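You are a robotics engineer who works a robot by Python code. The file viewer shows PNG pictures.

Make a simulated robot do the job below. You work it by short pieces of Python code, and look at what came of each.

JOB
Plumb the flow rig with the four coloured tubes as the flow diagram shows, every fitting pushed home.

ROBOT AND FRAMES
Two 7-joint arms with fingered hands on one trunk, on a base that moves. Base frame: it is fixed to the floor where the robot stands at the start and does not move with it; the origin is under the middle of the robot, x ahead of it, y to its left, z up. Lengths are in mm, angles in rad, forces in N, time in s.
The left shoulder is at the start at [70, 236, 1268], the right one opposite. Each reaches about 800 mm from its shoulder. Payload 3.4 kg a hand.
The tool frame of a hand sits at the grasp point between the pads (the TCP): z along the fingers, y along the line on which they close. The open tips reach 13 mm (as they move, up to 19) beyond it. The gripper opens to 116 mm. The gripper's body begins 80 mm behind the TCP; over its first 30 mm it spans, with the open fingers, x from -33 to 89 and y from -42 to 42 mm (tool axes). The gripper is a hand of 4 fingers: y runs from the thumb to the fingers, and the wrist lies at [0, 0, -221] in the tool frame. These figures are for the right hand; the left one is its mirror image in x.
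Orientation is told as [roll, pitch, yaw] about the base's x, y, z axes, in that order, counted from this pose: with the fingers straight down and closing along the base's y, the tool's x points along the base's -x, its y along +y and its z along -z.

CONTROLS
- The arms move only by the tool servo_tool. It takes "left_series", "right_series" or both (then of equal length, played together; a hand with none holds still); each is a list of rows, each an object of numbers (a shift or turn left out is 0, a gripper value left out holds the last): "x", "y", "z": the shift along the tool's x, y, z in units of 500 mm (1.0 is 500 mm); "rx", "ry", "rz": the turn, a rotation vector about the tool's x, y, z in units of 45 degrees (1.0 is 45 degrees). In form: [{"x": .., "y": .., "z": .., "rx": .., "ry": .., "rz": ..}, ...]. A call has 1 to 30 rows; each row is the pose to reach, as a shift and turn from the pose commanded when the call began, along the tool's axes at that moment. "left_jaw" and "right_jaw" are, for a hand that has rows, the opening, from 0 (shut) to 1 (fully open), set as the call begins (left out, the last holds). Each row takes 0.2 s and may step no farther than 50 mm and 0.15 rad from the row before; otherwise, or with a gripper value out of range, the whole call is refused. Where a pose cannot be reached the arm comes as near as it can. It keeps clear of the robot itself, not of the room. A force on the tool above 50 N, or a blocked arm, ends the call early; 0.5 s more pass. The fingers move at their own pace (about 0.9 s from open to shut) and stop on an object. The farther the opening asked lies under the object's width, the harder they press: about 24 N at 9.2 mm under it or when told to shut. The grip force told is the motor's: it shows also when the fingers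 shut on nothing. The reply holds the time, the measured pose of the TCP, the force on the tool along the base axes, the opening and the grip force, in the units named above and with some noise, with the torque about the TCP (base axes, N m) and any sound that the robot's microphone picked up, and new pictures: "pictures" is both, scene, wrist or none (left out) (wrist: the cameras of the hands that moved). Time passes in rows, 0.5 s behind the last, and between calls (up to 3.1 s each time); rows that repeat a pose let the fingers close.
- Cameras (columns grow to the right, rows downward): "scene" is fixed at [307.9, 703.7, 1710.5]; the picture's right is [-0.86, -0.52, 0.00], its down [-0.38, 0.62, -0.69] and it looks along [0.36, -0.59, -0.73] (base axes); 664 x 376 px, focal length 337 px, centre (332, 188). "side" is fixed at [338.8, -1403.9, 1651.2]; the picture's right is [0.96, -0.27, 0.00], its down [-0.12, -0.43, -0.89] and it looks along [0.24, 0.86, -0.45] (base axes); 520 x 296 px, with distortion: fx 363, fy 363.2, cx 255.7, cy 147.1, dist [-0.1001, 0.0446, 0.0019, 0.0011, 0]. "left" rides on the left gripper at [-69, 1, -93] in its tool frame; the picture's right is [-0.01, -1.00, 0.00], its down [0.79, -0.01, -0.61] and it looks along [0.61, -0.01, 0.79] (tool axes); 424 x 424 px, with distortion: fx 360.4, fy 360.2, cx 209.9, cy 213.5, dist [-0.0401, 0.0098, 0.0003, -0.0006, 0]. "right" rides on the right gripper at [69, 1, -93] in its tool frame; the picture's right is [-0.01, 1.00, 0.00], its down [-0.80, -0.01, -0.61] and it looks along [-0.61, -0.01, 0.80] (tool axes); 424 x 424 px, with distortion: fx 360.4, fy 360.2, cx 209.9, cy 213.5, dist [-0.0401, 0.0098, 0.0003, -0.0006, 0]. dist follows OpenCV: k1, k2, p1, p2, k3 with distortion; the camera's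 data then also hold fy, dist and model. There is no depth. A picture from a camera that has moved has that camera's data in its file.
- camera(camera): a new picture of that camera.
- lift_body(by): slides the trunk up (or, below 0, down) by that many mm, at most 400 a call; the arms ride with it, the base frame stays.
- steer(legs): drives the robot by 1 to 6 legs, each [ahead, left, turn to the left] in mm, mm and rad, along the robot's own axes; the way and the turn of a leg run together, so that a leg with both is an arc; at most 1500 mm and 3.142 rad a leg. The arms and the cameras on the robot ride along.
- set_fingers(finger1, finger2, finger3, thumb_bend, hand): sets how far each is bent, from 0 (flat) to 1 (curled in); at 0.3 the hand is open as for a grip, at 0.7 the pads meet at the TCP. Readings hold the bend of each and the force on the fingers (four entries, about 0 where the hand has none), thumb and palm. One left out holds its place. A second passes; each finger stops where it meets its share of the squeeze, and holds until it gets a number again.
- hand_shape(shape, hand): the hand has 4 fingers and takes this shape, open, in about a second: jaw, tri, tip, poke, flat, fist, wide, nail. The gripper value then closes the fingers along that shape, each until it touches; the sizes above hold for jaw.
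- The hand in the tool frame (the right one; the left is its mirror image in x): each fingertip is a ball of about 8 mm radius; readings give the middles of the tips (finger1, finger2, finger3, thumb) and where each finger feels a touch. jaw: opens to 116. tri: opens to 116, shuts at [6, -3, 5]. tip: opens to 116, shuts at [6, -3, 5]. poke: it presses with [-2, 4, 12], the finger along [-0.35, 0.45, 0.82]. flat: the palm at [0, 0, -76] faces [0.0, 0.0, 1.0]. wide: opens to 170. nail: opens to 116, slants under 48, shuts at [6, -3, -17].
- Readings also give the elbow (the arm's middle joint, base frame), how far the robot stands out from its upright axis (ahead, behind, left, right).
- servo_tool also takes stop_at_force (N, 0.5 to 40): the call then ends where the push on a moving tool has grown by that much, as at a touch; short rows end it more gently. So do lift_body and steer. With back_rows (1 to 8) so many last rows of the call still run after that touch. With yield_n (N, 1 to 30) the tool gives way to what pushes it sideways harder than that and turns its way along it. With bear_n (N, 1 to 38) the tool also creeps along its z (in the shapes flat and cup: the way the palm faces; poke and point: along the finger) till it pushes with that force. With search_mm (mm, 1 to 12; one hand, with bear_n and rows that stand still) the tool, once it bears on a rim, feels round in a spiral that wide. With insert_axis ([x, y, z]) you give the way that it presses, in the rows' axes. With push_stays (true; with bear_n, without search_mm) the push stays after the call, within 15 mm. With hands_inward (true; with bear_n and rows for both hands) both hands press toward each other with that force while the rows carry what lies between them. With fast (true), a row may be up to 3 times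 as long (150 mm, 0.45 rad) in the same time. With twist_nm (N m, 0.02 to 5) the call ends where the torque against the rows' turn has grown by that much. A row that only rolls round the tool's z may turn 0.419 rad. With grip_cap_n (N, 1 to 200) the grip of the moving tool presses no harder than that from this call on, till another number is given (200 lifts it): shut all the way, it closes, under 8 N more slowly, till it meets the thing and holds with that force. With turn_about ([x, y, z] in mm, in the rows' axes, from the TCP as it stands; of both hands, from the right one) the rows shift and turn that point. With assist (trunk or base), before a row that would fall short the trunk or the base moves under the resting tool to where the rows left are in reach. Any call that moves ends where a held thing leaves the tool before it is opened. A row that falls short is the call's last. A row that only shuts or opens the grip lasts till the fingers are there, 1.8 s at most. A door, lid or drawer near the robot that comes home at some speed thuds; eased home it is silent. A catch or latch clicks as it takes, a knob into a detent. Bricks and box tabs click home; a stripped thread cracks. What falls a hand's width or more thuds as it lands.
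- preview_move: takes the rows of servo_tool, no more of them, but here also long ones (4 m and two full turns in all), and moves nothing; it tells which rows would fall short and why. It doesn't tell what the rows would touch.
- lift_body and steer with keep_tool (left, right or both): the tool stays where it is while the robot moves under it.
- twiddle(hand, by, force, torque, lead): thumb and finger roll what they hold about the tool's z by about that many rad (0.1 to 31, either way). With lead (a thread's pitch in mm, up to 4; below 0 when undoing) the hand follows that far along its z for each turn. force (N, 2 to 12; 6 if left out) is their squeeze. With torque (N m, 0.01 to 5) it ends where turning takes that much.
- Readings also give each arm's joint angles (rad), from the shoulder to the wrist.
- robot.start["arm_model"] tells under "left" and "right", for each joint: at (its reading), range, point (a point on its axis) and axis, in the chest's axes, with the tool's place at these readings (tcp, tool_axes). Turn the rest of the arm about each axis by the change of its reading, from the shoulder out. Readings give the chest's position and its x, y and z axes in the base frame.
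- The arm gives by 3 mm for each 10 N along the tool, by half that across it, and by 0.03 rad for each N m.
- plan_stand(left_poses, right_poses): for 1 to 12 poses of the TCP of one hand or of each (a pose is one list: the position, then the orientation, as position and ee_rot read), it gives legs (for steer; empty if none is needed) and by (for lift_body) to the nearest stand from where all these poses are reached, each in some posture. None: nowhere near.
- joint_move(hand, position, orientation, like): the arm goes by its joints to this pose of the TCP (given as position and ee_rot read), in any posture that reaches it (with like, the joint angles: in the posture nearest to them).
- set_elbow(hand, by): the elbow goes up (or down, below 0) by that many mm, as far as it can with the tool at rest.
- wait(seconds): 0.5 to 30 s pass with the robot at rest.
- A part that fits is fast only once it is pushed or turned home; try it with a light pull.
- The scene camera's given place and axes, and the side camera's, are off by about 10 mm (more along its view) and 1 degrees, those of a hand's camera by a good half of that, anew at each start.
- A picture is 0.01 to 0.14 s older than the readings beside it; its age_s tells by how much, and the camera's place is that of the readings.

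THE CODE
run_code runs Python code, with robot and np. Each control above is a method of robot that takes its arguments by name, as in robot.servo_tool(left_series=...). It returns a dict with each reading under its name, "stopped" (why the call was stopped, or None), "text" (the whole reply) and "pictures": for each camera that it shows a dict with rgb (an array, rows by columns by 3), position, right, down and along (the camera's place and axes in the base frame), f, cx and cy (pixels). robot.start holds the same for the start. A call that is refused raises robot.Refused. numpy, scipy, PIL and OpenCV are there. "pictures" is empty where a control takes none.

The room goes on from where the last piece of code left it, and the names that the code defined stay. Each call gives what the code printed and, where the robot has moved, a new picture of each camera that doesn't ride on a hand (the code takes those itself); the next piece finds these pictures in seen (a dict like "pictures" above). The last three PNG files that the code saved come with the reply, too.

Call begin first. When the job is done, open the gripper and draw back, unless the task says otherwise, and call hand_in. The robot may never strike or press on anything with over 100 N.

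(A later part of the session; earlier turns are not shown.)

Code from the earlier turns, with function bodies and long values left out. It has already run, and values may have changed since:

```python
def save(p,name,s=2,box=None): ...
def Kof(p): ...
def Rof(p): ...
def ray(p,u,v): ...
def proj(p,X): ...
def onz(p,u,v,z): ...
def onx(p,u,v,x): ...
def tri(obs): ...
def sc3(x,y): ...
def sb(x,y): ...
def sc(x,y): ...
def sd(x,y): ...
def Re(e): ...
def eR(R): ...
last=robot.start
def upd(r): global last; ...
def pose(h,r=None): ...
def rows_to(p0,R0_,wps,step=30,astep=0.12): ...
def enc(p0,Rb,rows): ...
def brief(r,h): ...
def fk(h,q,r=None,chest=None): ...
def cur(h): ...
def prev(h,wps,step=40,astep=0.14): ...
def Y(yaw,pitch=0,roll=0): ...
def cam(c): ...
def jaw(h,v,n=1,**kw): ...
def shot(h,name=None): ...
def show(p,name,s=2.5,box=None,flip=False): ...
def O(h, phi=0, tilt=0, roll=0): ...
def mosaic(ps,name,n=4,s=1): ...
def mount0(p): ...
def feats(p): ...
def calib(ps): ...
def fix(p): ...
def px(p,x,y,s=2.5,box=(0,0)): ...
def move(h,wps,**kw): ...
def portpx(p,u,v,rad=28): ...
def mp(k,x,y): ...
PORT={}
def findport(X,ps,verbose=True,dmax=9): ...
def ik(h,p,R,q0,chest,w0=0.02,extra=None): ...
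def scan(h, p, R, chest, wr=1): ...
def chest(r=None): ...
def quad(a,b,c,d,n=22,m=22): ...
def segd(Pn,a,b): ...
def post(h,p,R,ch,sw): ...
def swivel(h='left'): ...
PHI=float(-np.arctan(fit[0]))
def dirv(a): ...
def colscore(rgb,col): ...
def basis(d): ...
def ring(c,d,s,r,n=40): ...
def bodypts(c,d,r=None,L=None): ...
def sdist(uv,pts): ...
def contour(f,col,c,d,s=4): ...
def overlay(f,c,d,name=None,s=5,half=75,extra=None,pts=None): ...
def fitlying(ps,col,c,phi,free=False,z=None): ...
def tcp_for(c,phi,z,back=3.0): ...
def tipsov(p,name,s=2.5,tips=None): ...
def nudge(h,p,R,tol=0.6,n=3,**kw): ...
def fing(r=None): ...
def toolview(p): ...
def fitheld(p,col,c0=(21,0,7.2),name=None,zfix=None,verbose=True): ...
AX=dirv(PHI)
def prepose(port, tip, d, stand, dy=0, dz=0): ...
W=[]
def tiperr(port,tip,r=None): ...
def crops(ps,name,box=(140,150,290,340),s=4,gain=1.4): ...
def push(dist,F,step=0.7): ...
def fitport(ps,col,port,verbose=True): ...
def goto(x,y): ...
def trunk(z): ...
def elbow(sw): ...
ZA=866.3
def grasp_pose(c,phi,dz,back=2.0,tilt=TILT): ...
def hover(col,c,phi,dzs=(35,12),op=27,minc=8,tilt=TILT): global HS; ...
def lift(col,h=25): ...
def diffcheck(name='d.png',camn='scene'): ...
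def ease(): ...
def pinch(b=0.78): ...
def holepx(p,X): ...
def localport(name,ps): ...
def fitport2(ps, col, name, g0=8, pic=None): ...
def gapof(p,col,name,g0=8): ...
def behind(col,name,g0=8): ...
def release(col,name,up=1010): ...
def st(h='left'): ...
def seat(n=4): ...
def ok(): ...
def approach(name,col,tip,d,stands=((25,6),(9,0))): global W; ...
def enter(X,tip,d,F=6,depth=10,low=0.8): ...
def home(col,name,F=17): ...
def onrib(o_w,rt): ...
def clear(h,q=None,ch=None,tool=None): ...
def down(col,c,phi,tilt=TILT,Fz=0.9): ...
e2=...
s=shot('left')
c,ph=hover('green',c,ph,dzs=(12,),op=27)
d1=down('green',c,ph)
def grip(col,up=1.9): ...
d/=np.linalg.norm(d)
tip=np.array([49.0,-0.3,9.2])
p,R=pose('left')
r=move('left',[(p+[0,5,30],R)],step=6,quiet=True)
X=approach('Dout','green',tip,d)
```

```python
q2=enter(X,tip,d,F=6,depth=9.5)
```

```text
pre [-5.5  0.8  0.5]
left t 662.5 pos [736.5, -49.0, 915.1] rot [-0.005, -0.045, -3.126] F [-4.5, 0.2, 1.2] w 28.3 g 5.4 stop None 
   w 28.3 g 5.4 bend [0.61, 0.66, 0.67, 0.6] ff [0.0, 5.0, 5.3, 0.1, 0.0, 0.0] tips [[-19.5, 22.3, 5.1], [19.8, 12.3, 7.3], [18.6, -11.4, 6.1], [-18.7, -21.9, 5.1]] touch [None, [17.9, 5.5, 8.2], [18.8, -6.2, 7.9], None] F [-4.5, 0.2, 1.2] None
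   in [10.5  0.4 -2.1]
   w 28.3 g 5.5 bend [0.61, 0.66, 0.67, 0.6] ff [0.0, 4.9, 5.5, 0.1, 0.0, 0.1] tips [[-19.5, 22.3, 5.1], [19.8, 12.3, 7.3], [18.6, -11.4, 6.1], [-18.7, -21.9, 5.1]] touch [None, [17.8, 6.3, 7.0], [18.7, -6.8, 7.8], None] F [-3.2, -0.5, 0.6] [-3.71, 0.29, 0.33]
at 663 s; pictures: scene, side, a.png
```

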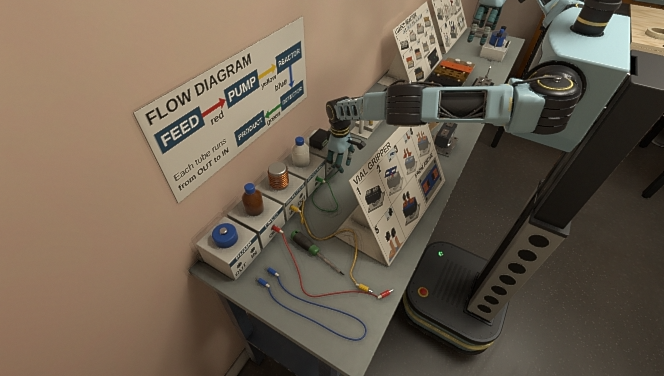

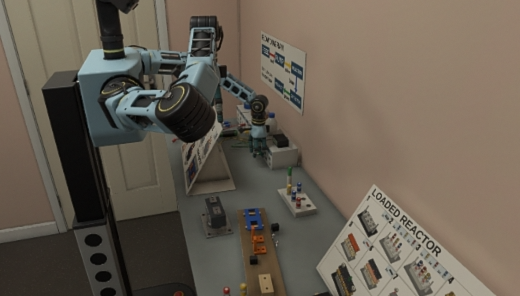

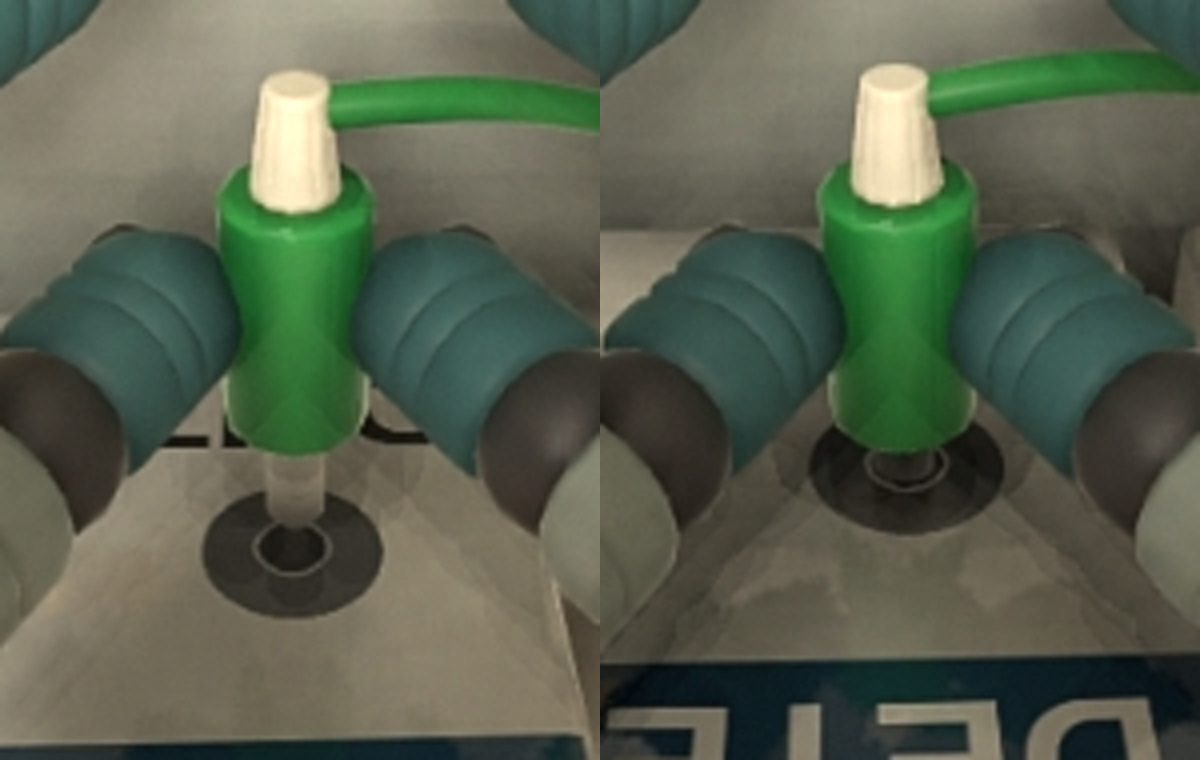

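```python
import inspect
p=shot('left'); show(p,'a.png',2)
print(fing())
```

```text
   w 28.3 g 4.9 bend [0.61, 0.66, 0.67, 0.6] ff [0.1, 5.0, 5.2, 0.0, 0.0, 0.0] tips [[-19.5, 22.3, 5.1], [19.8, 12.3, 7.3], [18.6, -11.4, 6.1], [-18.7, -21.9, 5.1]] touch [None, [18.3, 6.2, 8.4], [19.1, -7.0, 7.5], None] F [-4.0, 0.4, -0.5] [-3.83, 0.04, 0.24]
None
at 663 s; pictures: scene, side, a.png
```

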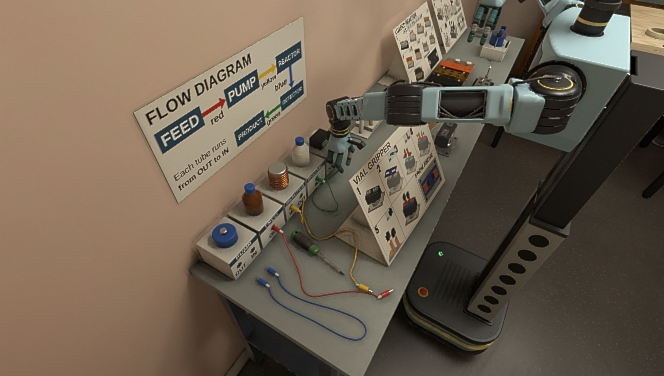

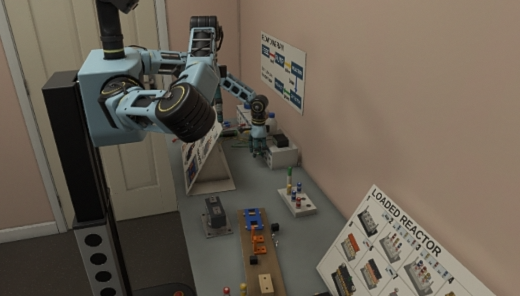

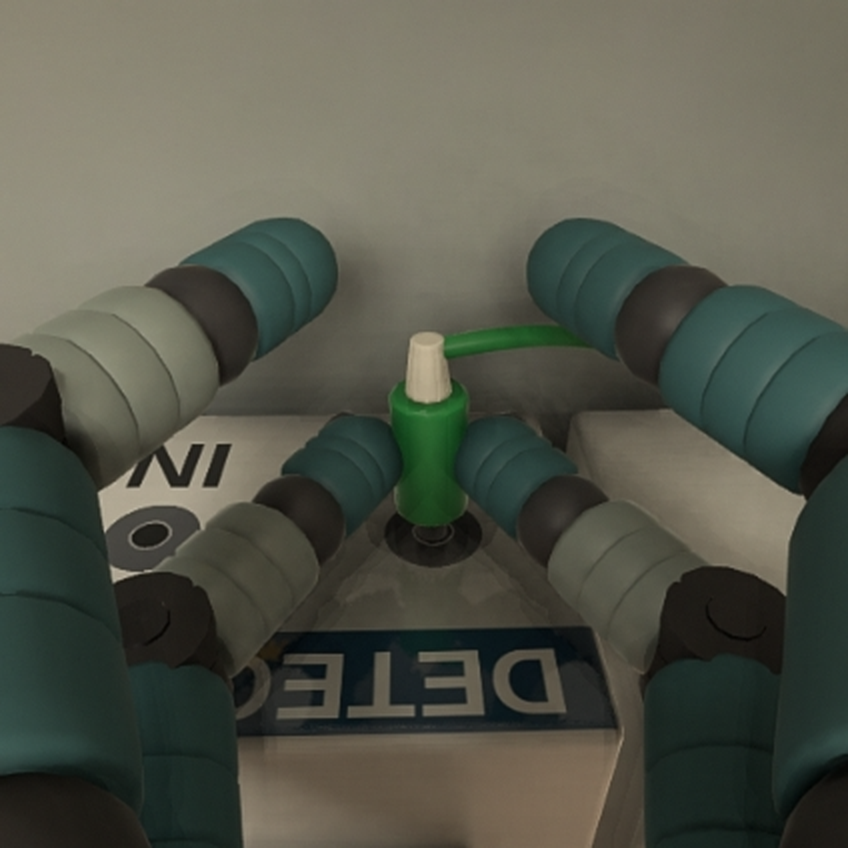

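```python
r=upd(robot.servo_tool(left_series=[dict(x=-1.5/500)]*2))
r=upd(robot.set_fingers(hand='left',finger1=0.54,thumb_bend=0.54,finger2=0.6,finger3=0.6))
p,R=pose('left'); r=move('left',[(p-AX*3,O('left',PHI))],step=4,quiet=True)
s1,s2,g=behind('green','Dout'); st()
crops([s1,s2],'a.png',box=(130,120,300,350),s=4)
```

```text
port [774.5 -47.6 904.7] score 28 gap 7.0 yaw 0.039 med 1.93
   nudge err [ 0.4 -1.6  0.1] [-3. -0.  5.] F [0.0, 0.1, -0.2] 
   nudge err [ 1.2  0.1 -0.4] [ 2. -7. -5.] F [-0.2, -0.2, -0.8] 
   nudge err [-1.9  1.5  0.7] [-4.  3. -5.] F [0.4, 0.2, -0.3] 
   w 46.8 g 5.9 bend [0.54, 0.71, 0.7, 0.54] ff [0.2, 5.2, 5.7, 0.1, 0.0, 0.1] tips [[-18.5, 31.2, 4.8], [19.1, 7.1, 3.7], [19.9, -9.5, 4.0], [-18.7, -31.5, 4.9]] touch [None, [19.9, 2.1, 6.4], [19.9, -2.9, 5.8], None] F [-1.1, -0.6, -0.1] [-0.27, 0.2, -0.1]
   q [1.508, 0.489, -2.194, 1.215, -1.367, 0.942, 2.257] sw 60 chest z 1339.7 {'easel': ('fore', 52), 'mods': ('hand', 40), 'bottles': ('hand', 76)}
at 671 s; pictures: scene, side, a.png
```

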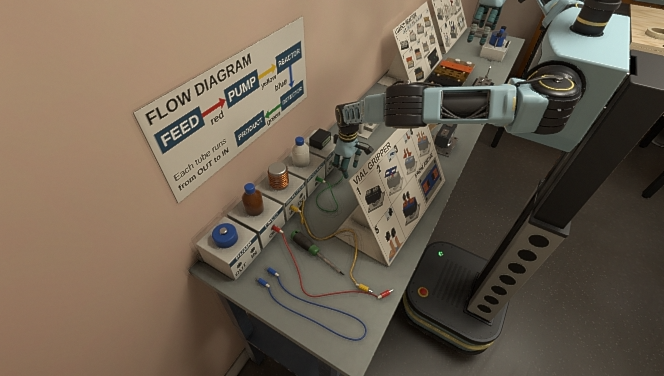

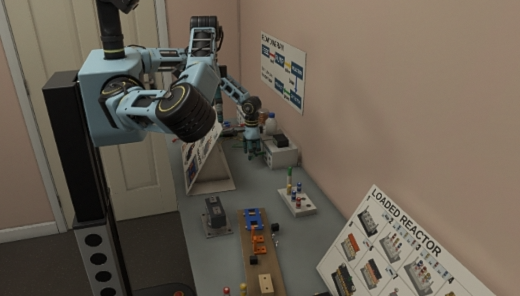

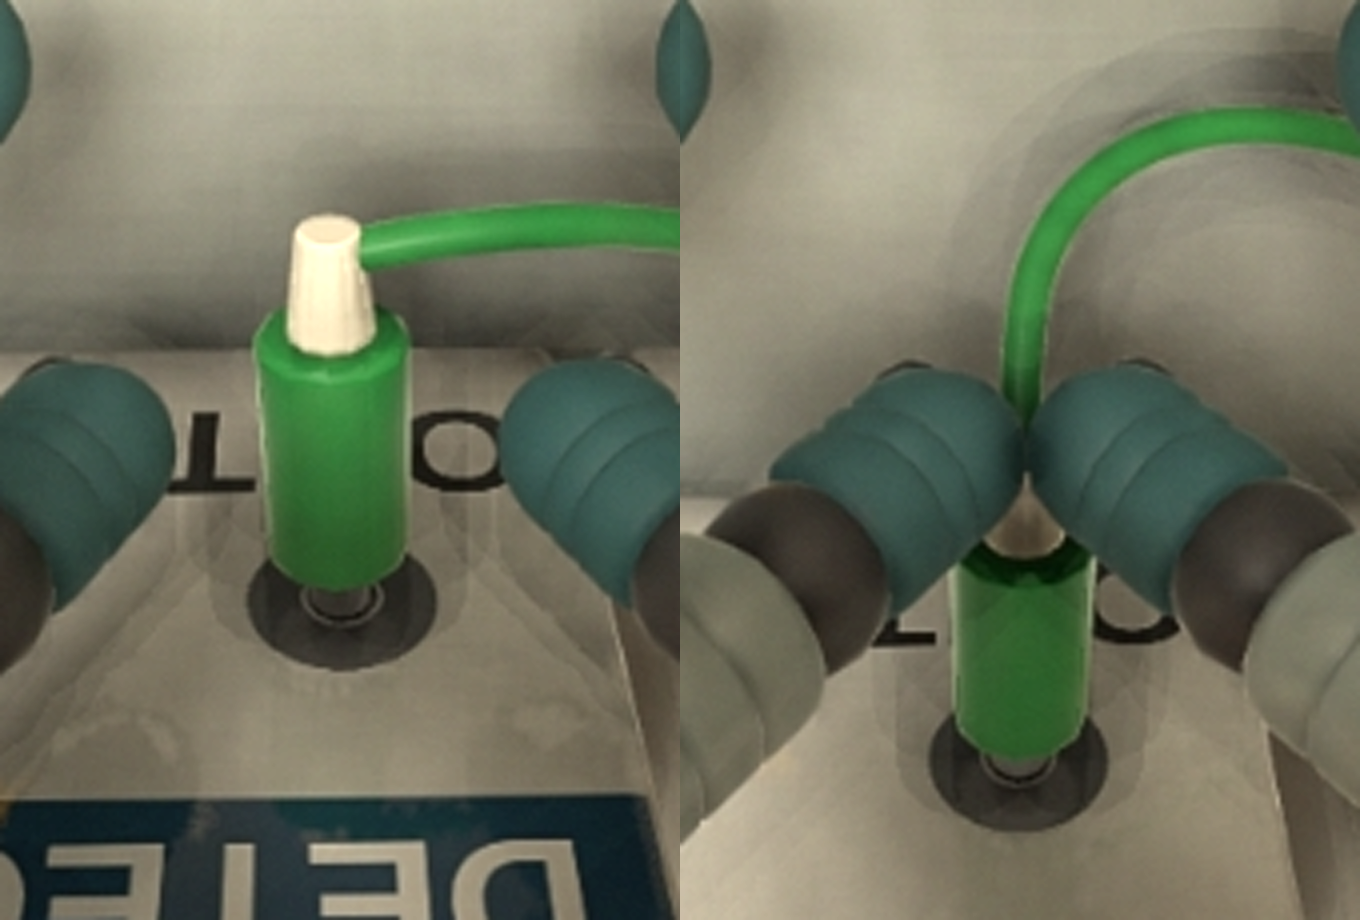

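```python
r=push(g+11,17,step=0.9); fing(); brief(r,'left')
s3=shot('left'); print('tcp from face',((pose('left')[0]-PORT['Dout'])@AX).round(1))
crops([s2,s3],'a.png',box=(140,120,290,350),s=4)
```

```text
push: moved 8.8 F [-9.0, 1.3, 3.7] None stopped in row 19 (left hand): the force on the tool changed by as muc []
   w 46.8 g 8.5 bend [0.54, 0.71, 0.71, 0.54] ff [0.0, 7.3, 10.3, 0.0, 0.0, 0.0] tips [[-18.5, 31.2, 4.8], [18.9, 7.2, 2.2], [19.5, -7.3, 3.9], [-18.7, -31.5, 4.9]] touch [None, [21.6, 3.8, 5.8], [20.4, -3.8, 5.5], None] F [-9.0, 1.3, 3.7] None
left t 675.0 pos [720.7, -50.0, 910.4] rot [0.0, -0.013, -3.123] F [-9.0, 1.3, 3.7] w 46.8 g 8.5 stop stopped in row 19 (left hand): the force on the tool changed by as much as was asked; the commanded pose now lies on the row's line, as far along as the tool got 
tcp from face -53.9
at 676 s; pictures: scene, side, a.png
```

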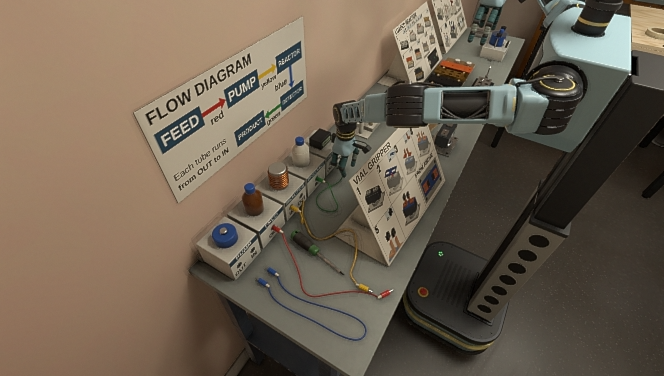

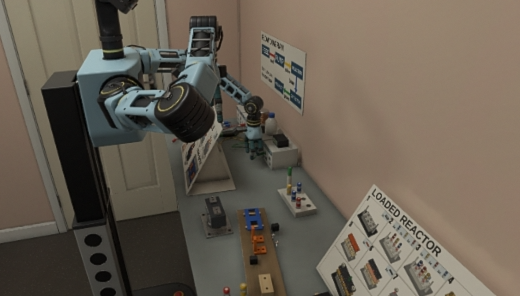

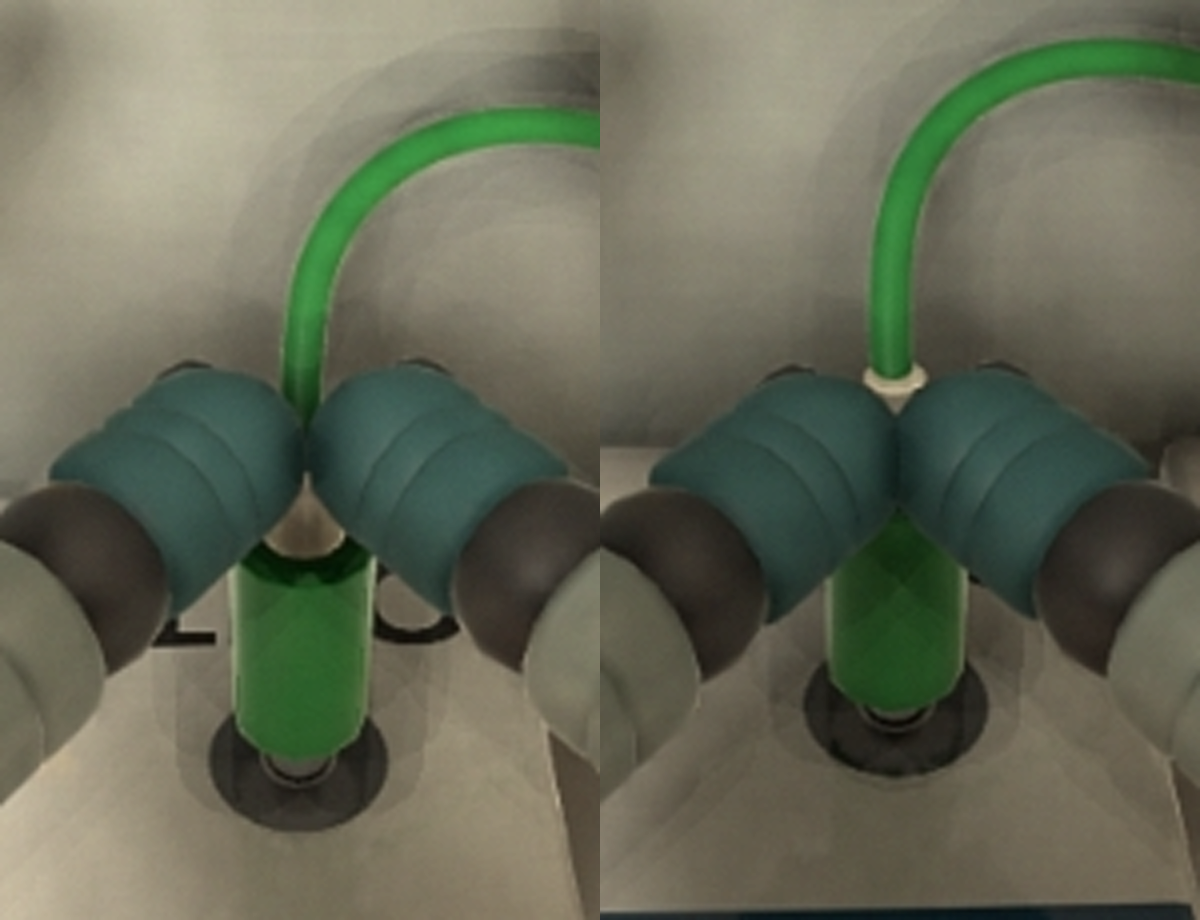

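```python
print(r['text'])
r=upd(robot.servo_tool(left_series=[dict(x=-2/500),dict(x=-4/500),dict(x=-6/500),dict(x=-6/500)])); fing()
r=upd(robot.set_fingers(hand='left',finger2=0.6,finger3=0.6)); fing()
s=shot('left'); g,X,(cc,dd)=gapof(s,'green','Dout',6); print(cc,dd,pose('left')[0])
crops([s],'a.png',box=(130,120,300,350),s=4)
```

```text
time: 675.0
left_position: [720.7, -50.0, 910.4]
left_ee_rot: [0.0, -0.013, -3.123]
left_contact_force: [-9.0, 1.3, 3.7]
left_torque: [0.09, -0.04, 0.08]
left_gripper_width: 46.8
left_grasp_force: 8.5
left_shape: fingers
left_bend: [0.54, 0.71, 0.71, 0.54]
left_finger forces: [0.0, 7.3, 10.3, 0.0, 0.0, 0.0]
left_fingertips: [[-18.5, 31.2, 4.8], [18.9, 7.2, 2.2], [19.5, -7.3, 3.9], [-18.7, -31.5, 4.9]]
left_touch: [-, [21.6, 3.8, 5.8], [20.4, -3.8, 5.5], -]
left_joint angles: [1.482, 0.452, -2.171, 1.127, -1.337, 0.972, 2.204]
left_elbow: [499.6, 77.1, 1300.4]
right_position: [477.0, -460.2, 1287.7]
right_ee_rot: [0.0, 0.002, 0.007]
right_contact_force: [0.6, -0.3, 0.0]
right_torque: [-0.01, 0.01, -0.01]
right_gripper_width: 115.9
right_grasp_force: 0.0
right_shape: jaw
right_bend: [0.3, 0.3, 0.3, 0.3]
right_finger forces: [0.1, 0.0, 0.0, 0.1, 0.1, 0.0]
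right_fingertips: [[19.5, 66.0, 4.6], [-19.3, 65.5, 5.0], [-19.2, -65.7, 4.7], [18.1, -66.3, 5.3]]
right_joint angles: [1.852, 1.107, -1.194, 2.323, 2.119, -1.922, -0.232]
right_elbow: [390.8, -726.7, 1390.8]
left joints allow a turn about the tool's z of: [5.236, -0.873]
trunk travel left (down, up): [-847.0, 93.0]
robot x, y, heading: [180.4, -260.5, 0.004]
stands out: [598.0, 263.0, 411.0, 535.0]
chest position: [179.1, -261.4, 1340.3]
chest axes: [[1.0, 0.0064, -0.0002], [-0.0064, 1.0, 0.0002], [0.0002, -0.0002, 1.0]]
stops so far: 1
stopped in row 19 (left hand): the force on the tool changed by as much as was asked; the commanded pose now lies on the row's line, as far along as the tool got
   w 46.8 g 4.0 bend [0.54, 0.71, 0.71, 0.54] ff [0.0, 4.4, 4.6, 0.1, 0.0, 0.0] tips [[-18.5, 31.2, 4.8], [19.6, 6.2, 2.7], [19.2, -8.0, 2.5], [-18.7, -31.5, 4.9]] touch [None, [19.1, 1.6, 7.2], [19.6, -3.2, 6.5], None] F [3.1, 0.4, 3.0] None
   w 46.8 g 0.1 bend [0.54, 0.6, 0.6, 0.54] ff [0.0, 0.0, 0.1, 0.0, 0.0, 0.1] tips [[-18.5, 31.2, 4.8], [18.4, 22.2, 4.8], [18.9, -22.4, 4.2], [-18.7, -31.5, 4.9]] touch None F [1.0, -0.3, -0.5] [0.45, 0.03, 1.04]
port [774.5 -48.2 909.8] score 21 gap 8.2 yaw 0.026 med 3.02
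[753.4 -49.1 909.8] [1. 0. 0.] [717.  -50.  911.8]
at 678 s; pictures: scene, side, a.png
```

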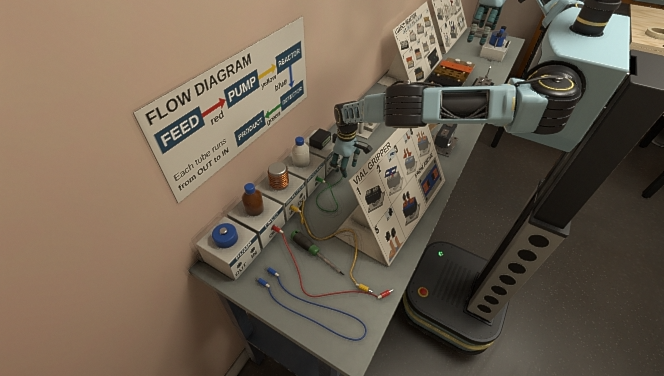

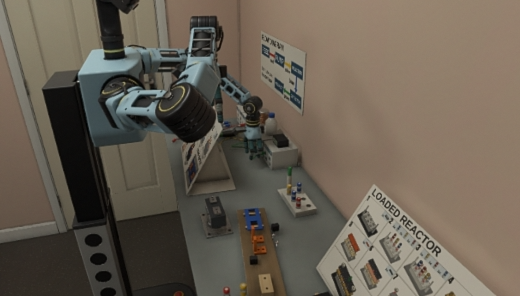

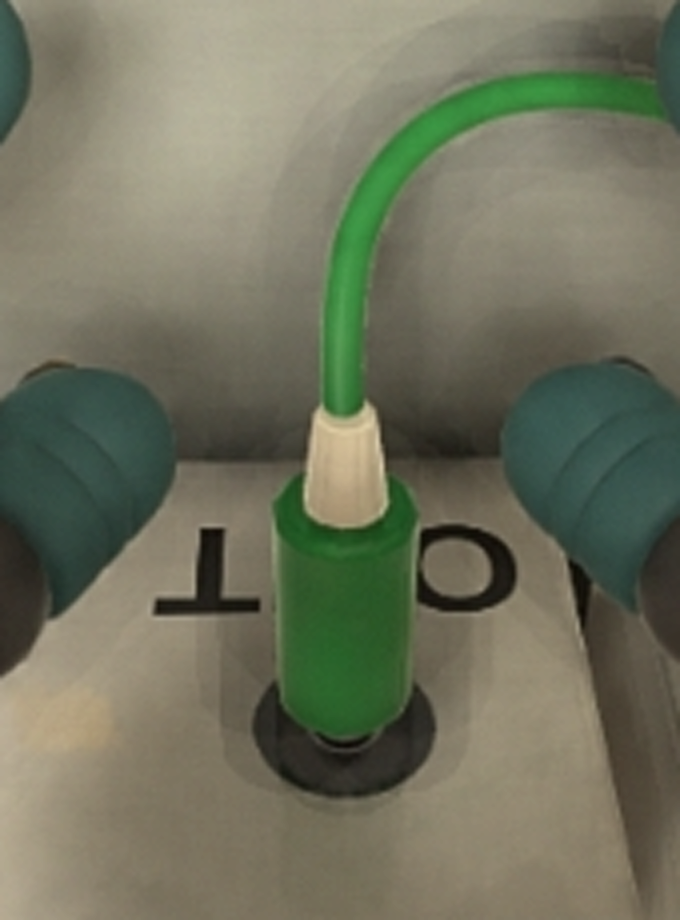

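```python
R=O('left',PHI); b=PORT['Dout']-AX*(5+26+8.5); b[1]-=0.3; b[2]=903.3
nudge('left',b-R@np.array([19,0,4.0]),R,tol=0.9,n=3)
upd(robot.set_fingers(hand='left',finger2=0.68,finger3=0.68)); fing()
upd(robot.set_fingers(hand='left',finger2=0.71,finger3=0.71)); fing(); print(pose('left')[0])
s2=shot('left')
r=push(15,17,step=0.9); fing(); brief(r,'left'); print([l for l in r['text'].split('\n') if 'heard' in l])
s3=shot('left'); print('tcp from face',((pose('left')[0]-PORT['Dout'])@AX).round(1))
crops([s2,s3],'a.png',box=(140,120,290,350),s=4)
```

```text
nudge err [-0.1 -0.1  0. ] [-3.  4.  1.] F [0.7, -0.2, 0.9] 
   w 46.8 g 0.0 bend [0.54, 0.68, 0.68, 0.54] ff [0.1, 0.0, 0.1, 0.1, 0.0, 0.0] tips [[-18.5, 31.2, 4.8], [19.1, 10.8, 4.2], [19.9, -11.7, 5.5], [-18.7, -31.5, 4.9]] touch None F [0.5, -0.3, 0.5] [-0.12, 0.02, 0.1]
   w 46.8 g 4.5 bend [0.54, 0.7, 0.69, 0.54] ff [0.0, 3.9, 4.5, 0.0, 0.0, 0.0] tips [[-18.5, 31.2, 4.8], [19.1, 8.6, 4.4], [19.0, -8.8, 5.3], [-18.7, -31.5, 4.9]] touch [None, [19.5, 1.9, 3.7], [18.6, -2.9, 3.7], None] F [-0.6, -0.7, 0.0] [-0.14, 0.1, 0.27]
[715.9 -49.8 907.1]
push: moved 9.3 F [-15.3, 0.4, 0.7] [-15.17, 1.06, -0.14]  ['heard: snap']
   w 46.8 g 10.0 bend [0.54, 0.7, 0.7, 0.54] ff [0.0, 8.8, 11.5, 0.0, 0.1, 0.0] tips [[-18.5, 31.2, 4.8], [18.9, 8.4, 4.1], [19.5, -9.4, 3.8], [-18.7, -31.5, 4.9]] touch [None, [21.3, 3.7, 2.8], [21.7, -4.5, 2.6], None] F [-15.3, 0.4, 0.7] [-15.17, 1.06, -0.14]
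left t 685.9 pos [725.2, -48.5, 905.2] rot [-0.005, -0.005, -3.124] F [-15.3, 0.4, 0.7] w 46.8 g 10.0 stop None 
['heard: snap']
tcp from face -49.3
at 686 s; pictures: scene, side, a.png
```

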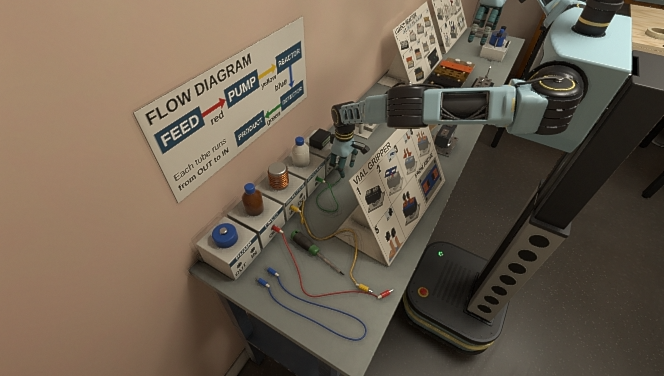

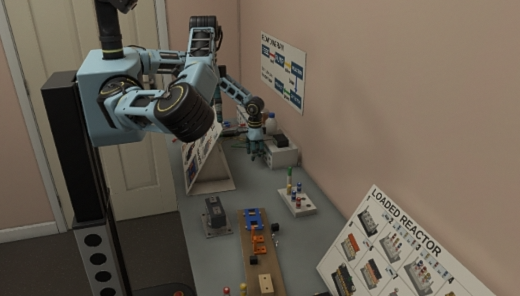

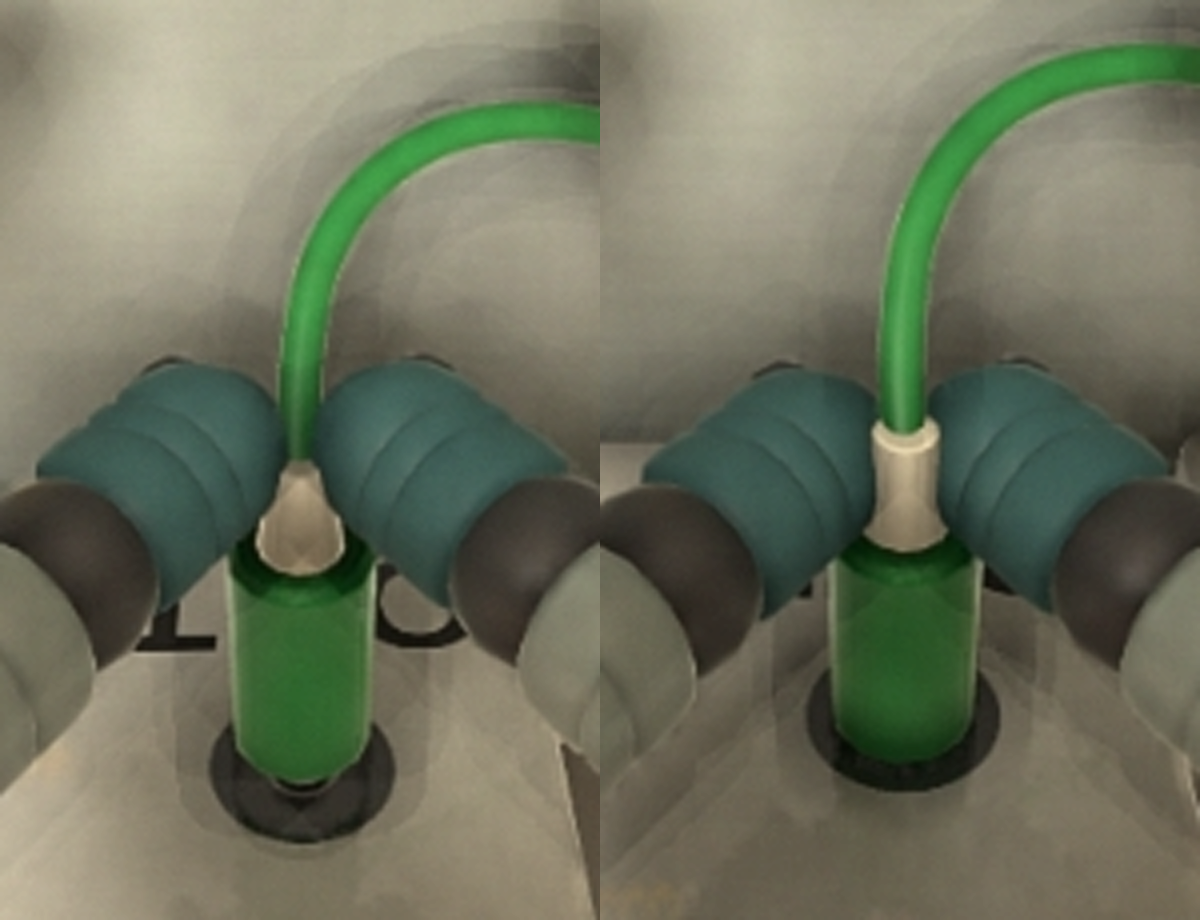

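```python
def behind(col,name,g0=8):
    s=shot('left'); g,X,(cc,dd)=gapof(s,col,name,g0)
    R=O('left',PHI); b=cc-dd*(13+8.5); b[2]=PORT[name][2]-2.0
    nudge('left',b-R@np.array([19,0,4.0]),R,tol=1.1,n=3)
    upd(robot.set_fingers(hand='left',finger2=0.68,finger3=0.68))
    upd(robot.set_fingers(hand='left',finger2=0.71,finger3=0.71)); fing()
    return s,shot('left'),g
r=upd(robot.servo_tool(left_series=[dict(x=-2.5/500),dict(x=-5/500),dict(x=-5/500)]))
r=upd(robot.set_fingers(hand='left',finger1=0.5,thumb_bend=0.5,finger2=0.58,finger3=0.58)); fing()
p,R=pose('left'); r=move('left',[(p+AX*2+[0,0,22],R)],step=5,hold=1,quiet=True); fing()
s=shot('left'); 
r=move('left',[([715,p[1],1010],R)],step=15,quiet=True); brief(r,'left'); st()
s4=shot('left'); mosaic([s,s4],'a.png') if False else None
show(s,'a.png',2); show(s4,'b.png',2)
```

```text
w 58.5 g 0.0 bend [0.5, 0.58, 0.58, 0.5] ff [0.0, 0.0, 0.1, 0.1, 0.0, 0.0] tips [[-18.6, 36.1, 4.5], [18.9, 26.1, 3.5], [19.2, -26.3, 3.9], [-18.3, -36.7, 5.1]] touch None F [0.5, -0.8, 0.4] [-1.38, 0.42, -0.14]
   w 58.5 g 0.1 bend [0.5, 0.57, 0.57, 0.5] ff [0.0, 0.0, 0.0, 0.1, 0.1, 0.1] tips [[-18.6, 36.1, 4.5], [19.1, 27.2, 4.6], [19.5, -27.2, 4.3], [-18.3, -36.7, 5.1]] touch None F [-0.3, 1.0, -0.7] None
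left t 691.9 pos [714.1, -47.6, 1010.6] rot [-0.004, 0.004, -3.123] F [-0.2, 0.6, 0.2] w 58.5 g 0.0 stop None 
   q [1.728, 0.606, -2.149, 1.421, -1.358, 1.114, 2.313] sw 64 chest z 1339.3 {'easel': ('cam', 61), 'mods': ('hand', 124), 'bottles': ('hand', 86)}
at 692 s; pictures: scene, side, a.png, b.png
```

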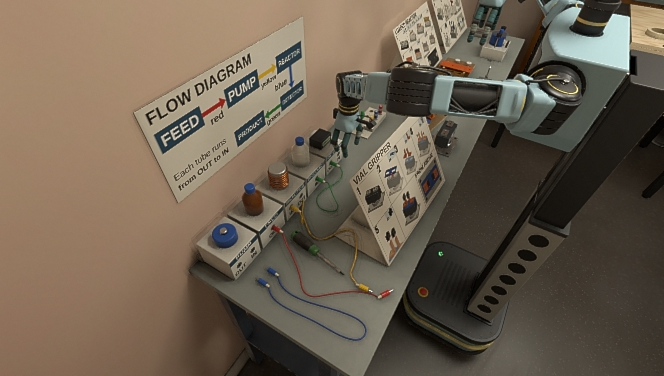

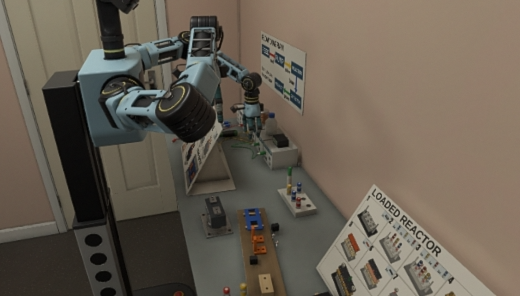

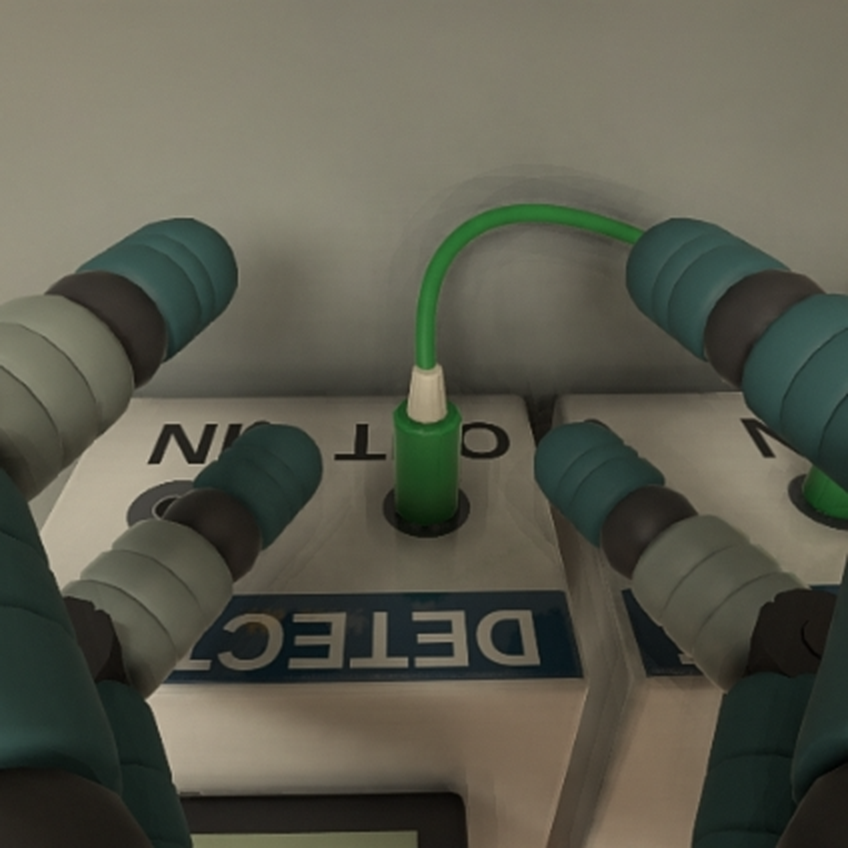

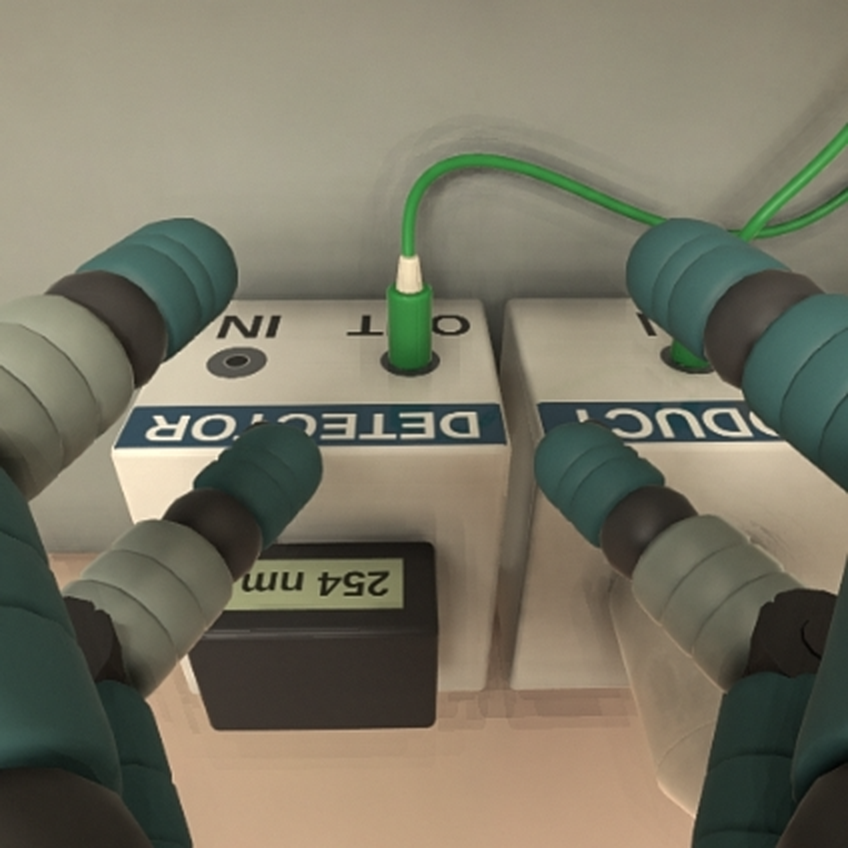

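```python
p,R=pose('left'); r=move('left',[([715,p[1],1100],R)],step=20,quiet=True); st()
goto(160,57); st()
p,R=pose('left'); r=move('left',[([690,400,1060],O('left',0))],step=20,jaw=27/116); st()
s=shot('left'); show(s,'a.png',2)
```

```text
q [1.899, 0.649, -2.103, 1.487, -1.278, 1.276, 2.307] sw 66 chest z 1342.2 {'easel': ('cam', 90)}
base [159.4, 63.5, 0.0] L [696.1, 270.6, 1101.5] None
   q [1.899, 0.649, -2.103, 1.485, -1.276, 1.276, 2.306] sw 66 chest z 1341.9 {'easel': ('knuckle', 95)}
left t 699.2 pos [690.1, 401.1, 1057.2] rot [-0.003, -0.001, -3.136] F [0.3, -0.3, 1.1] w 26.9 g 0.0 stop None 
   q [1.836, 0.906, -2.152, 1.436, -1.351, 1.229, 2.019] sw 68 chest z 1341.6 {}
at 700 s; pictures: scene, side, a.png
```

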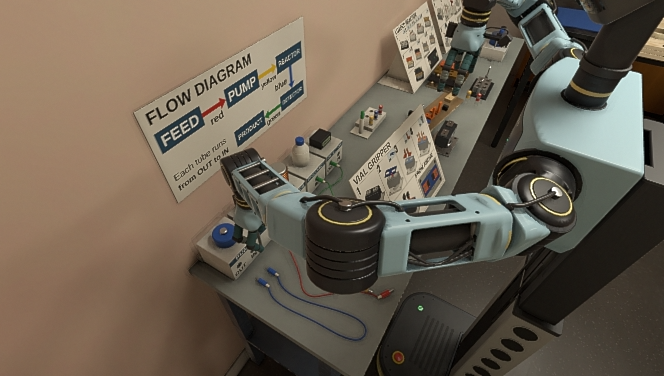

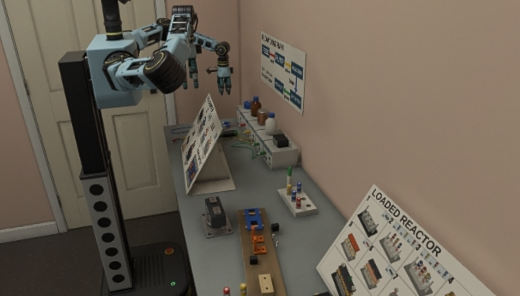

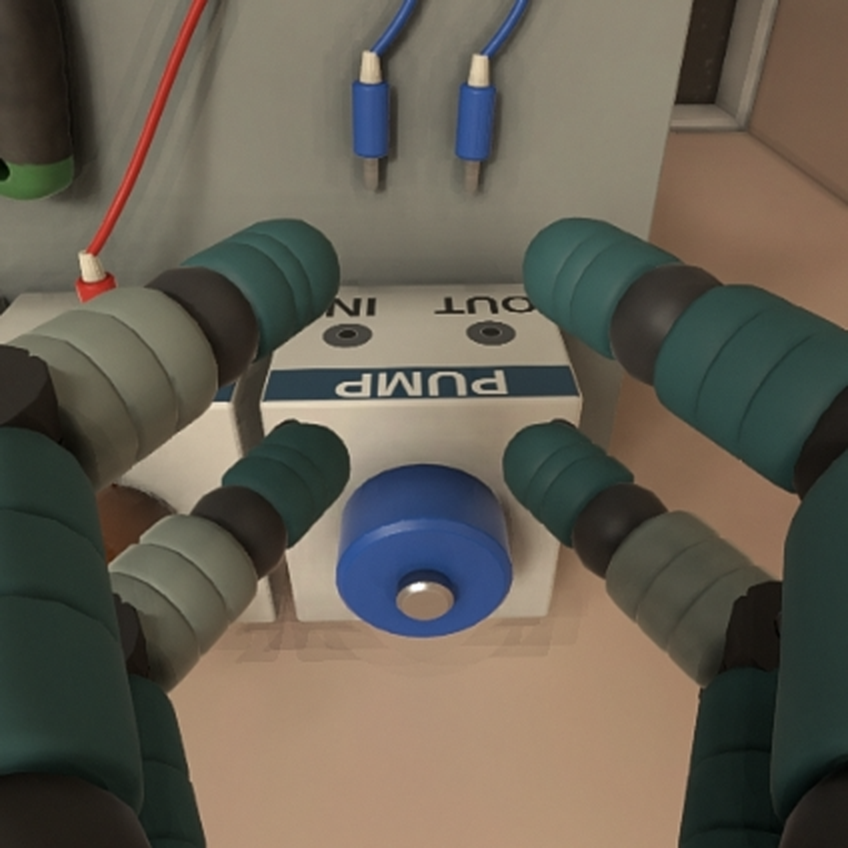

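```python
cA,pA,_,_=fitlying([s],'blue',np.array([695,387,ZA]),0.0,z=ZA)
cB,pB,_,_=fitlying([s],'blue',np.array([696,426,ZA]),0.0,z=ZA)
trunk(1325); 
r=move('left',[grasp_pose(cA,pA,100)],step=20,quiet=True); elbow(58); st()
c,phi=hover('blue',cA,pA,dzs=(45,14),op=25)
crops(HS,'a.png',box=(110,60,330,330),s=3)
```

```text
fit [695.4 385.2 866.3] phi -0.002 r 7.00 L 26.00 med 0.56
fit [696.2 425.  866.3] phi -0.042 r 7.00 L 26.00 med 0.54
chest [163.2, 61.8, 1323.9] None
   q [1.763, 0.81, -2.285, 1.408, -1.297, 1.068, 2.03] sw 60 chest z 1324.4 {'mods': ('hand', 106), 'bottles': ('hand', 102)}
left t 704.1 pos [675.8, 384.4, 918.1] rot [0.001, -0.043, 3.14] F [-0.5, 0.1, -1.1] w 25.1 g 0.0 stop None 
   q [1.557, 0.778, -2.169, 1.295, -1.374, 1.019, 2.023] sw 62 chest z 1324.2 {'mods': ('hand', 66), 'bottles': ('hand', 99)}
fit [695.9 385.6 866.3] phi -0.021 r 7.00 L 26.00 med 0.87
left t 705.8 pos [674.6, 387.5, 889.0] rot [-0.001, -0.036, 3.125] F [0.6, 0.3, -0.4] w 25.1 g 0.1 stop None 
   q [1.48, 0.742, -2.166, 1.223, -1.375, 0.965, 1.986] sw 60 chest z 1324.2 {'mods': ('hand', 53), 'bottles': ('wrist', 100)}
fit [696.9 385.9 866.3] phi -0.020 r 7.00 L 26.00 med 0.48
at 706 s; pictures: scene, side, a.png
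```

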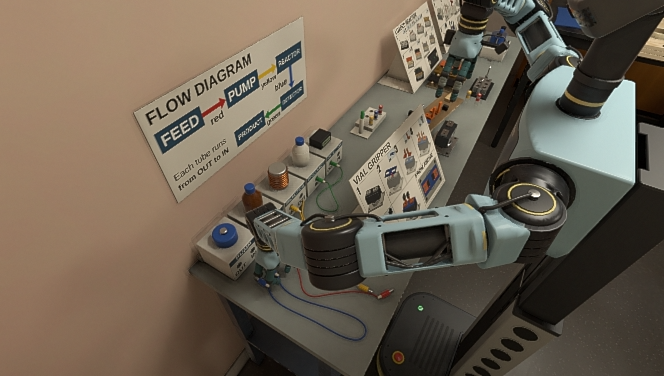

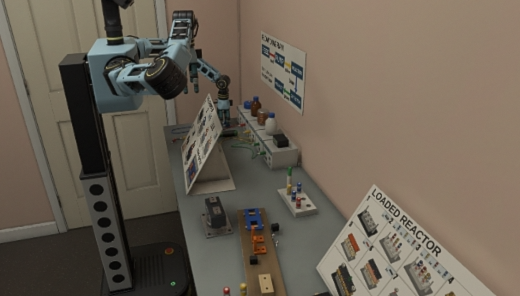

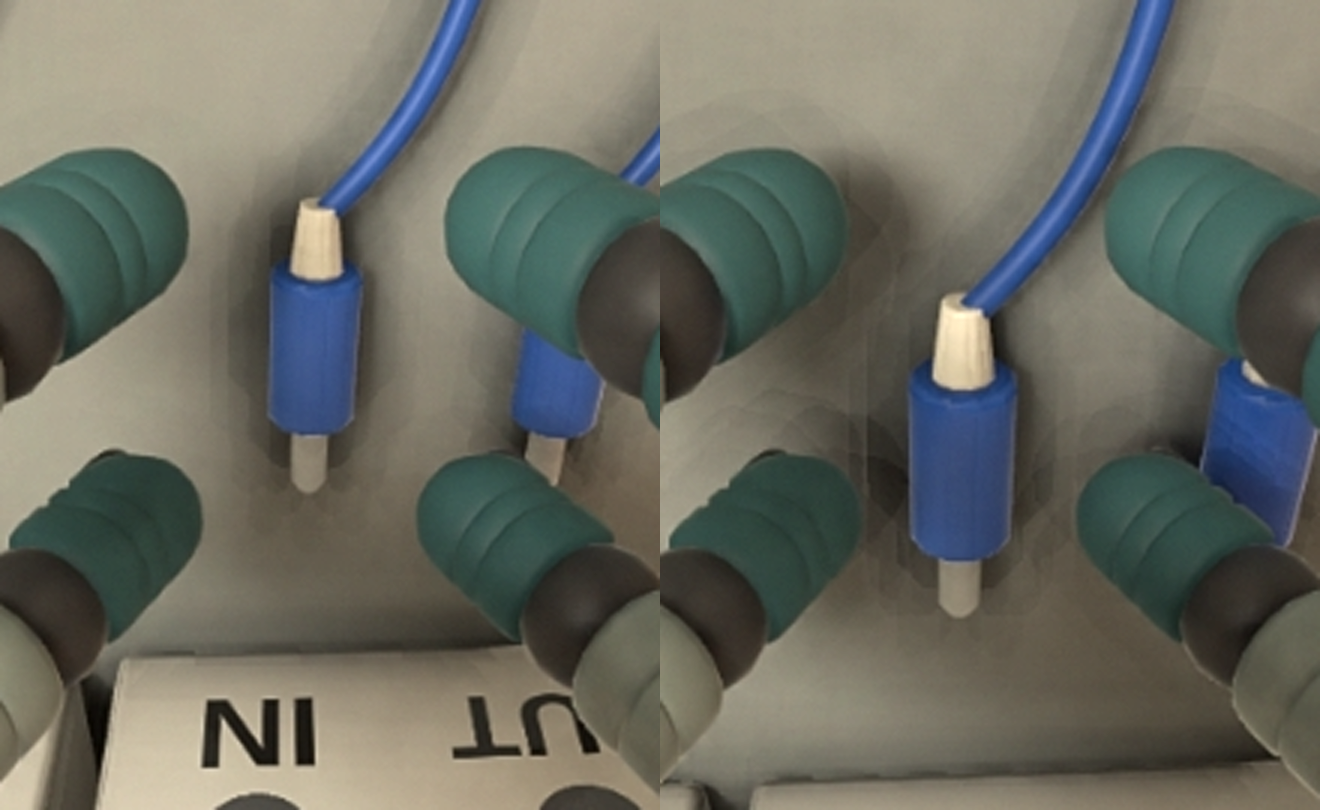

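```python
upd(robot.set_fingers(hand='left',finger1=0.54,thumb_bend=0.54))
d1=down('blue',c,phi); fing()
res=grip('blue')
```

```text
z 876.7 F [-0.03, 0.08, 0.2] ff [0.0, 0.1, 0.0, 0.0, 0.0] None
   z 877.0 F [-0.2, -0.01, -0.19] ff [0.0, 0.0, 0.0, 0.0, 0.1] None
   z 875.7 F [-0.4, 0.34, 0.88] ff [0.0, 1.1, 0.0, 0.0, 0.1] [None, [22.9, 21.9, 13.8], None, None]
   z 874.7 F [-0.72, -1.04, 1.97] ff [0.1, 2.0, 0.1, 0.1, 0.1] [None, [22.9, 22.8, 13.9], None, None]
   q [1.431, 0.707, -2.152, 1.155, -1.353, 0.953, 1.944] sw 60 chest z 1324.6 {'mods': ('hand', 46), 'bottles': ('wrist', 92)}
   w 47.4 g 0.4 bend [0.54, 0.61, 0.62, 0.54] ff [0.1, 2.0, 0.1, 0.1, 0.0, 0.0] tips [[-19.2, 30.8, 3.6], [19.9, 21.6, 3.9], [19.3, -19.4, 4.3], [-18.6, -31.2, 5.5]] touch [None, [23.0, 23.6, 14.2], None, None] F [-0.5, -0.4, 2.0] [-0.47, -0.87, 2.0]
   above touch 1.2
   above touch 1.7
   w 47.4 g 7.2 bend [0.54, 0.67, 0.67, 0.54] ff [0.0, 7.0, 7.0, 0.0, 0.0, 0.0] tips [[-19.2, 30.8, 3.6], [19.5, 12.7, 5.8], [19.1, -12.2, 5.9], [-18.6, -31.2, 5.5]] touch [None, [19.0, 6.0, 7.9], [18.8, -7.7, 8.0], None] F [-0.5, 0.3, 1.6] [0.13, 0.26, 0.79]
   z at grip 3.8999999999999773
   w 47.4 g 7.3 bend [0.54, 0.67, 0.67, 0.54] ff [0.0, 6.7, 6.9, 0.0, 0.0, 0.0] tips [[-19.2, 30.8, 3.6], [19.5, 12.7, 5.8], [19.1, -12.2, 5.9], [-18.6, -31.2, 5.5]] touch [None, [19.5, 6.0, 7.6], [18.8, -6.1, 7.9], None] F [-0.2, 0.6, -0.5] None
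held centre [21.2  0.3 11.3] yaw 0.008 pitch(down+) -0.019 tip [48.1  0.5 10.8] med 0.27
at 717 s; pictures: scene, side, b.png
```

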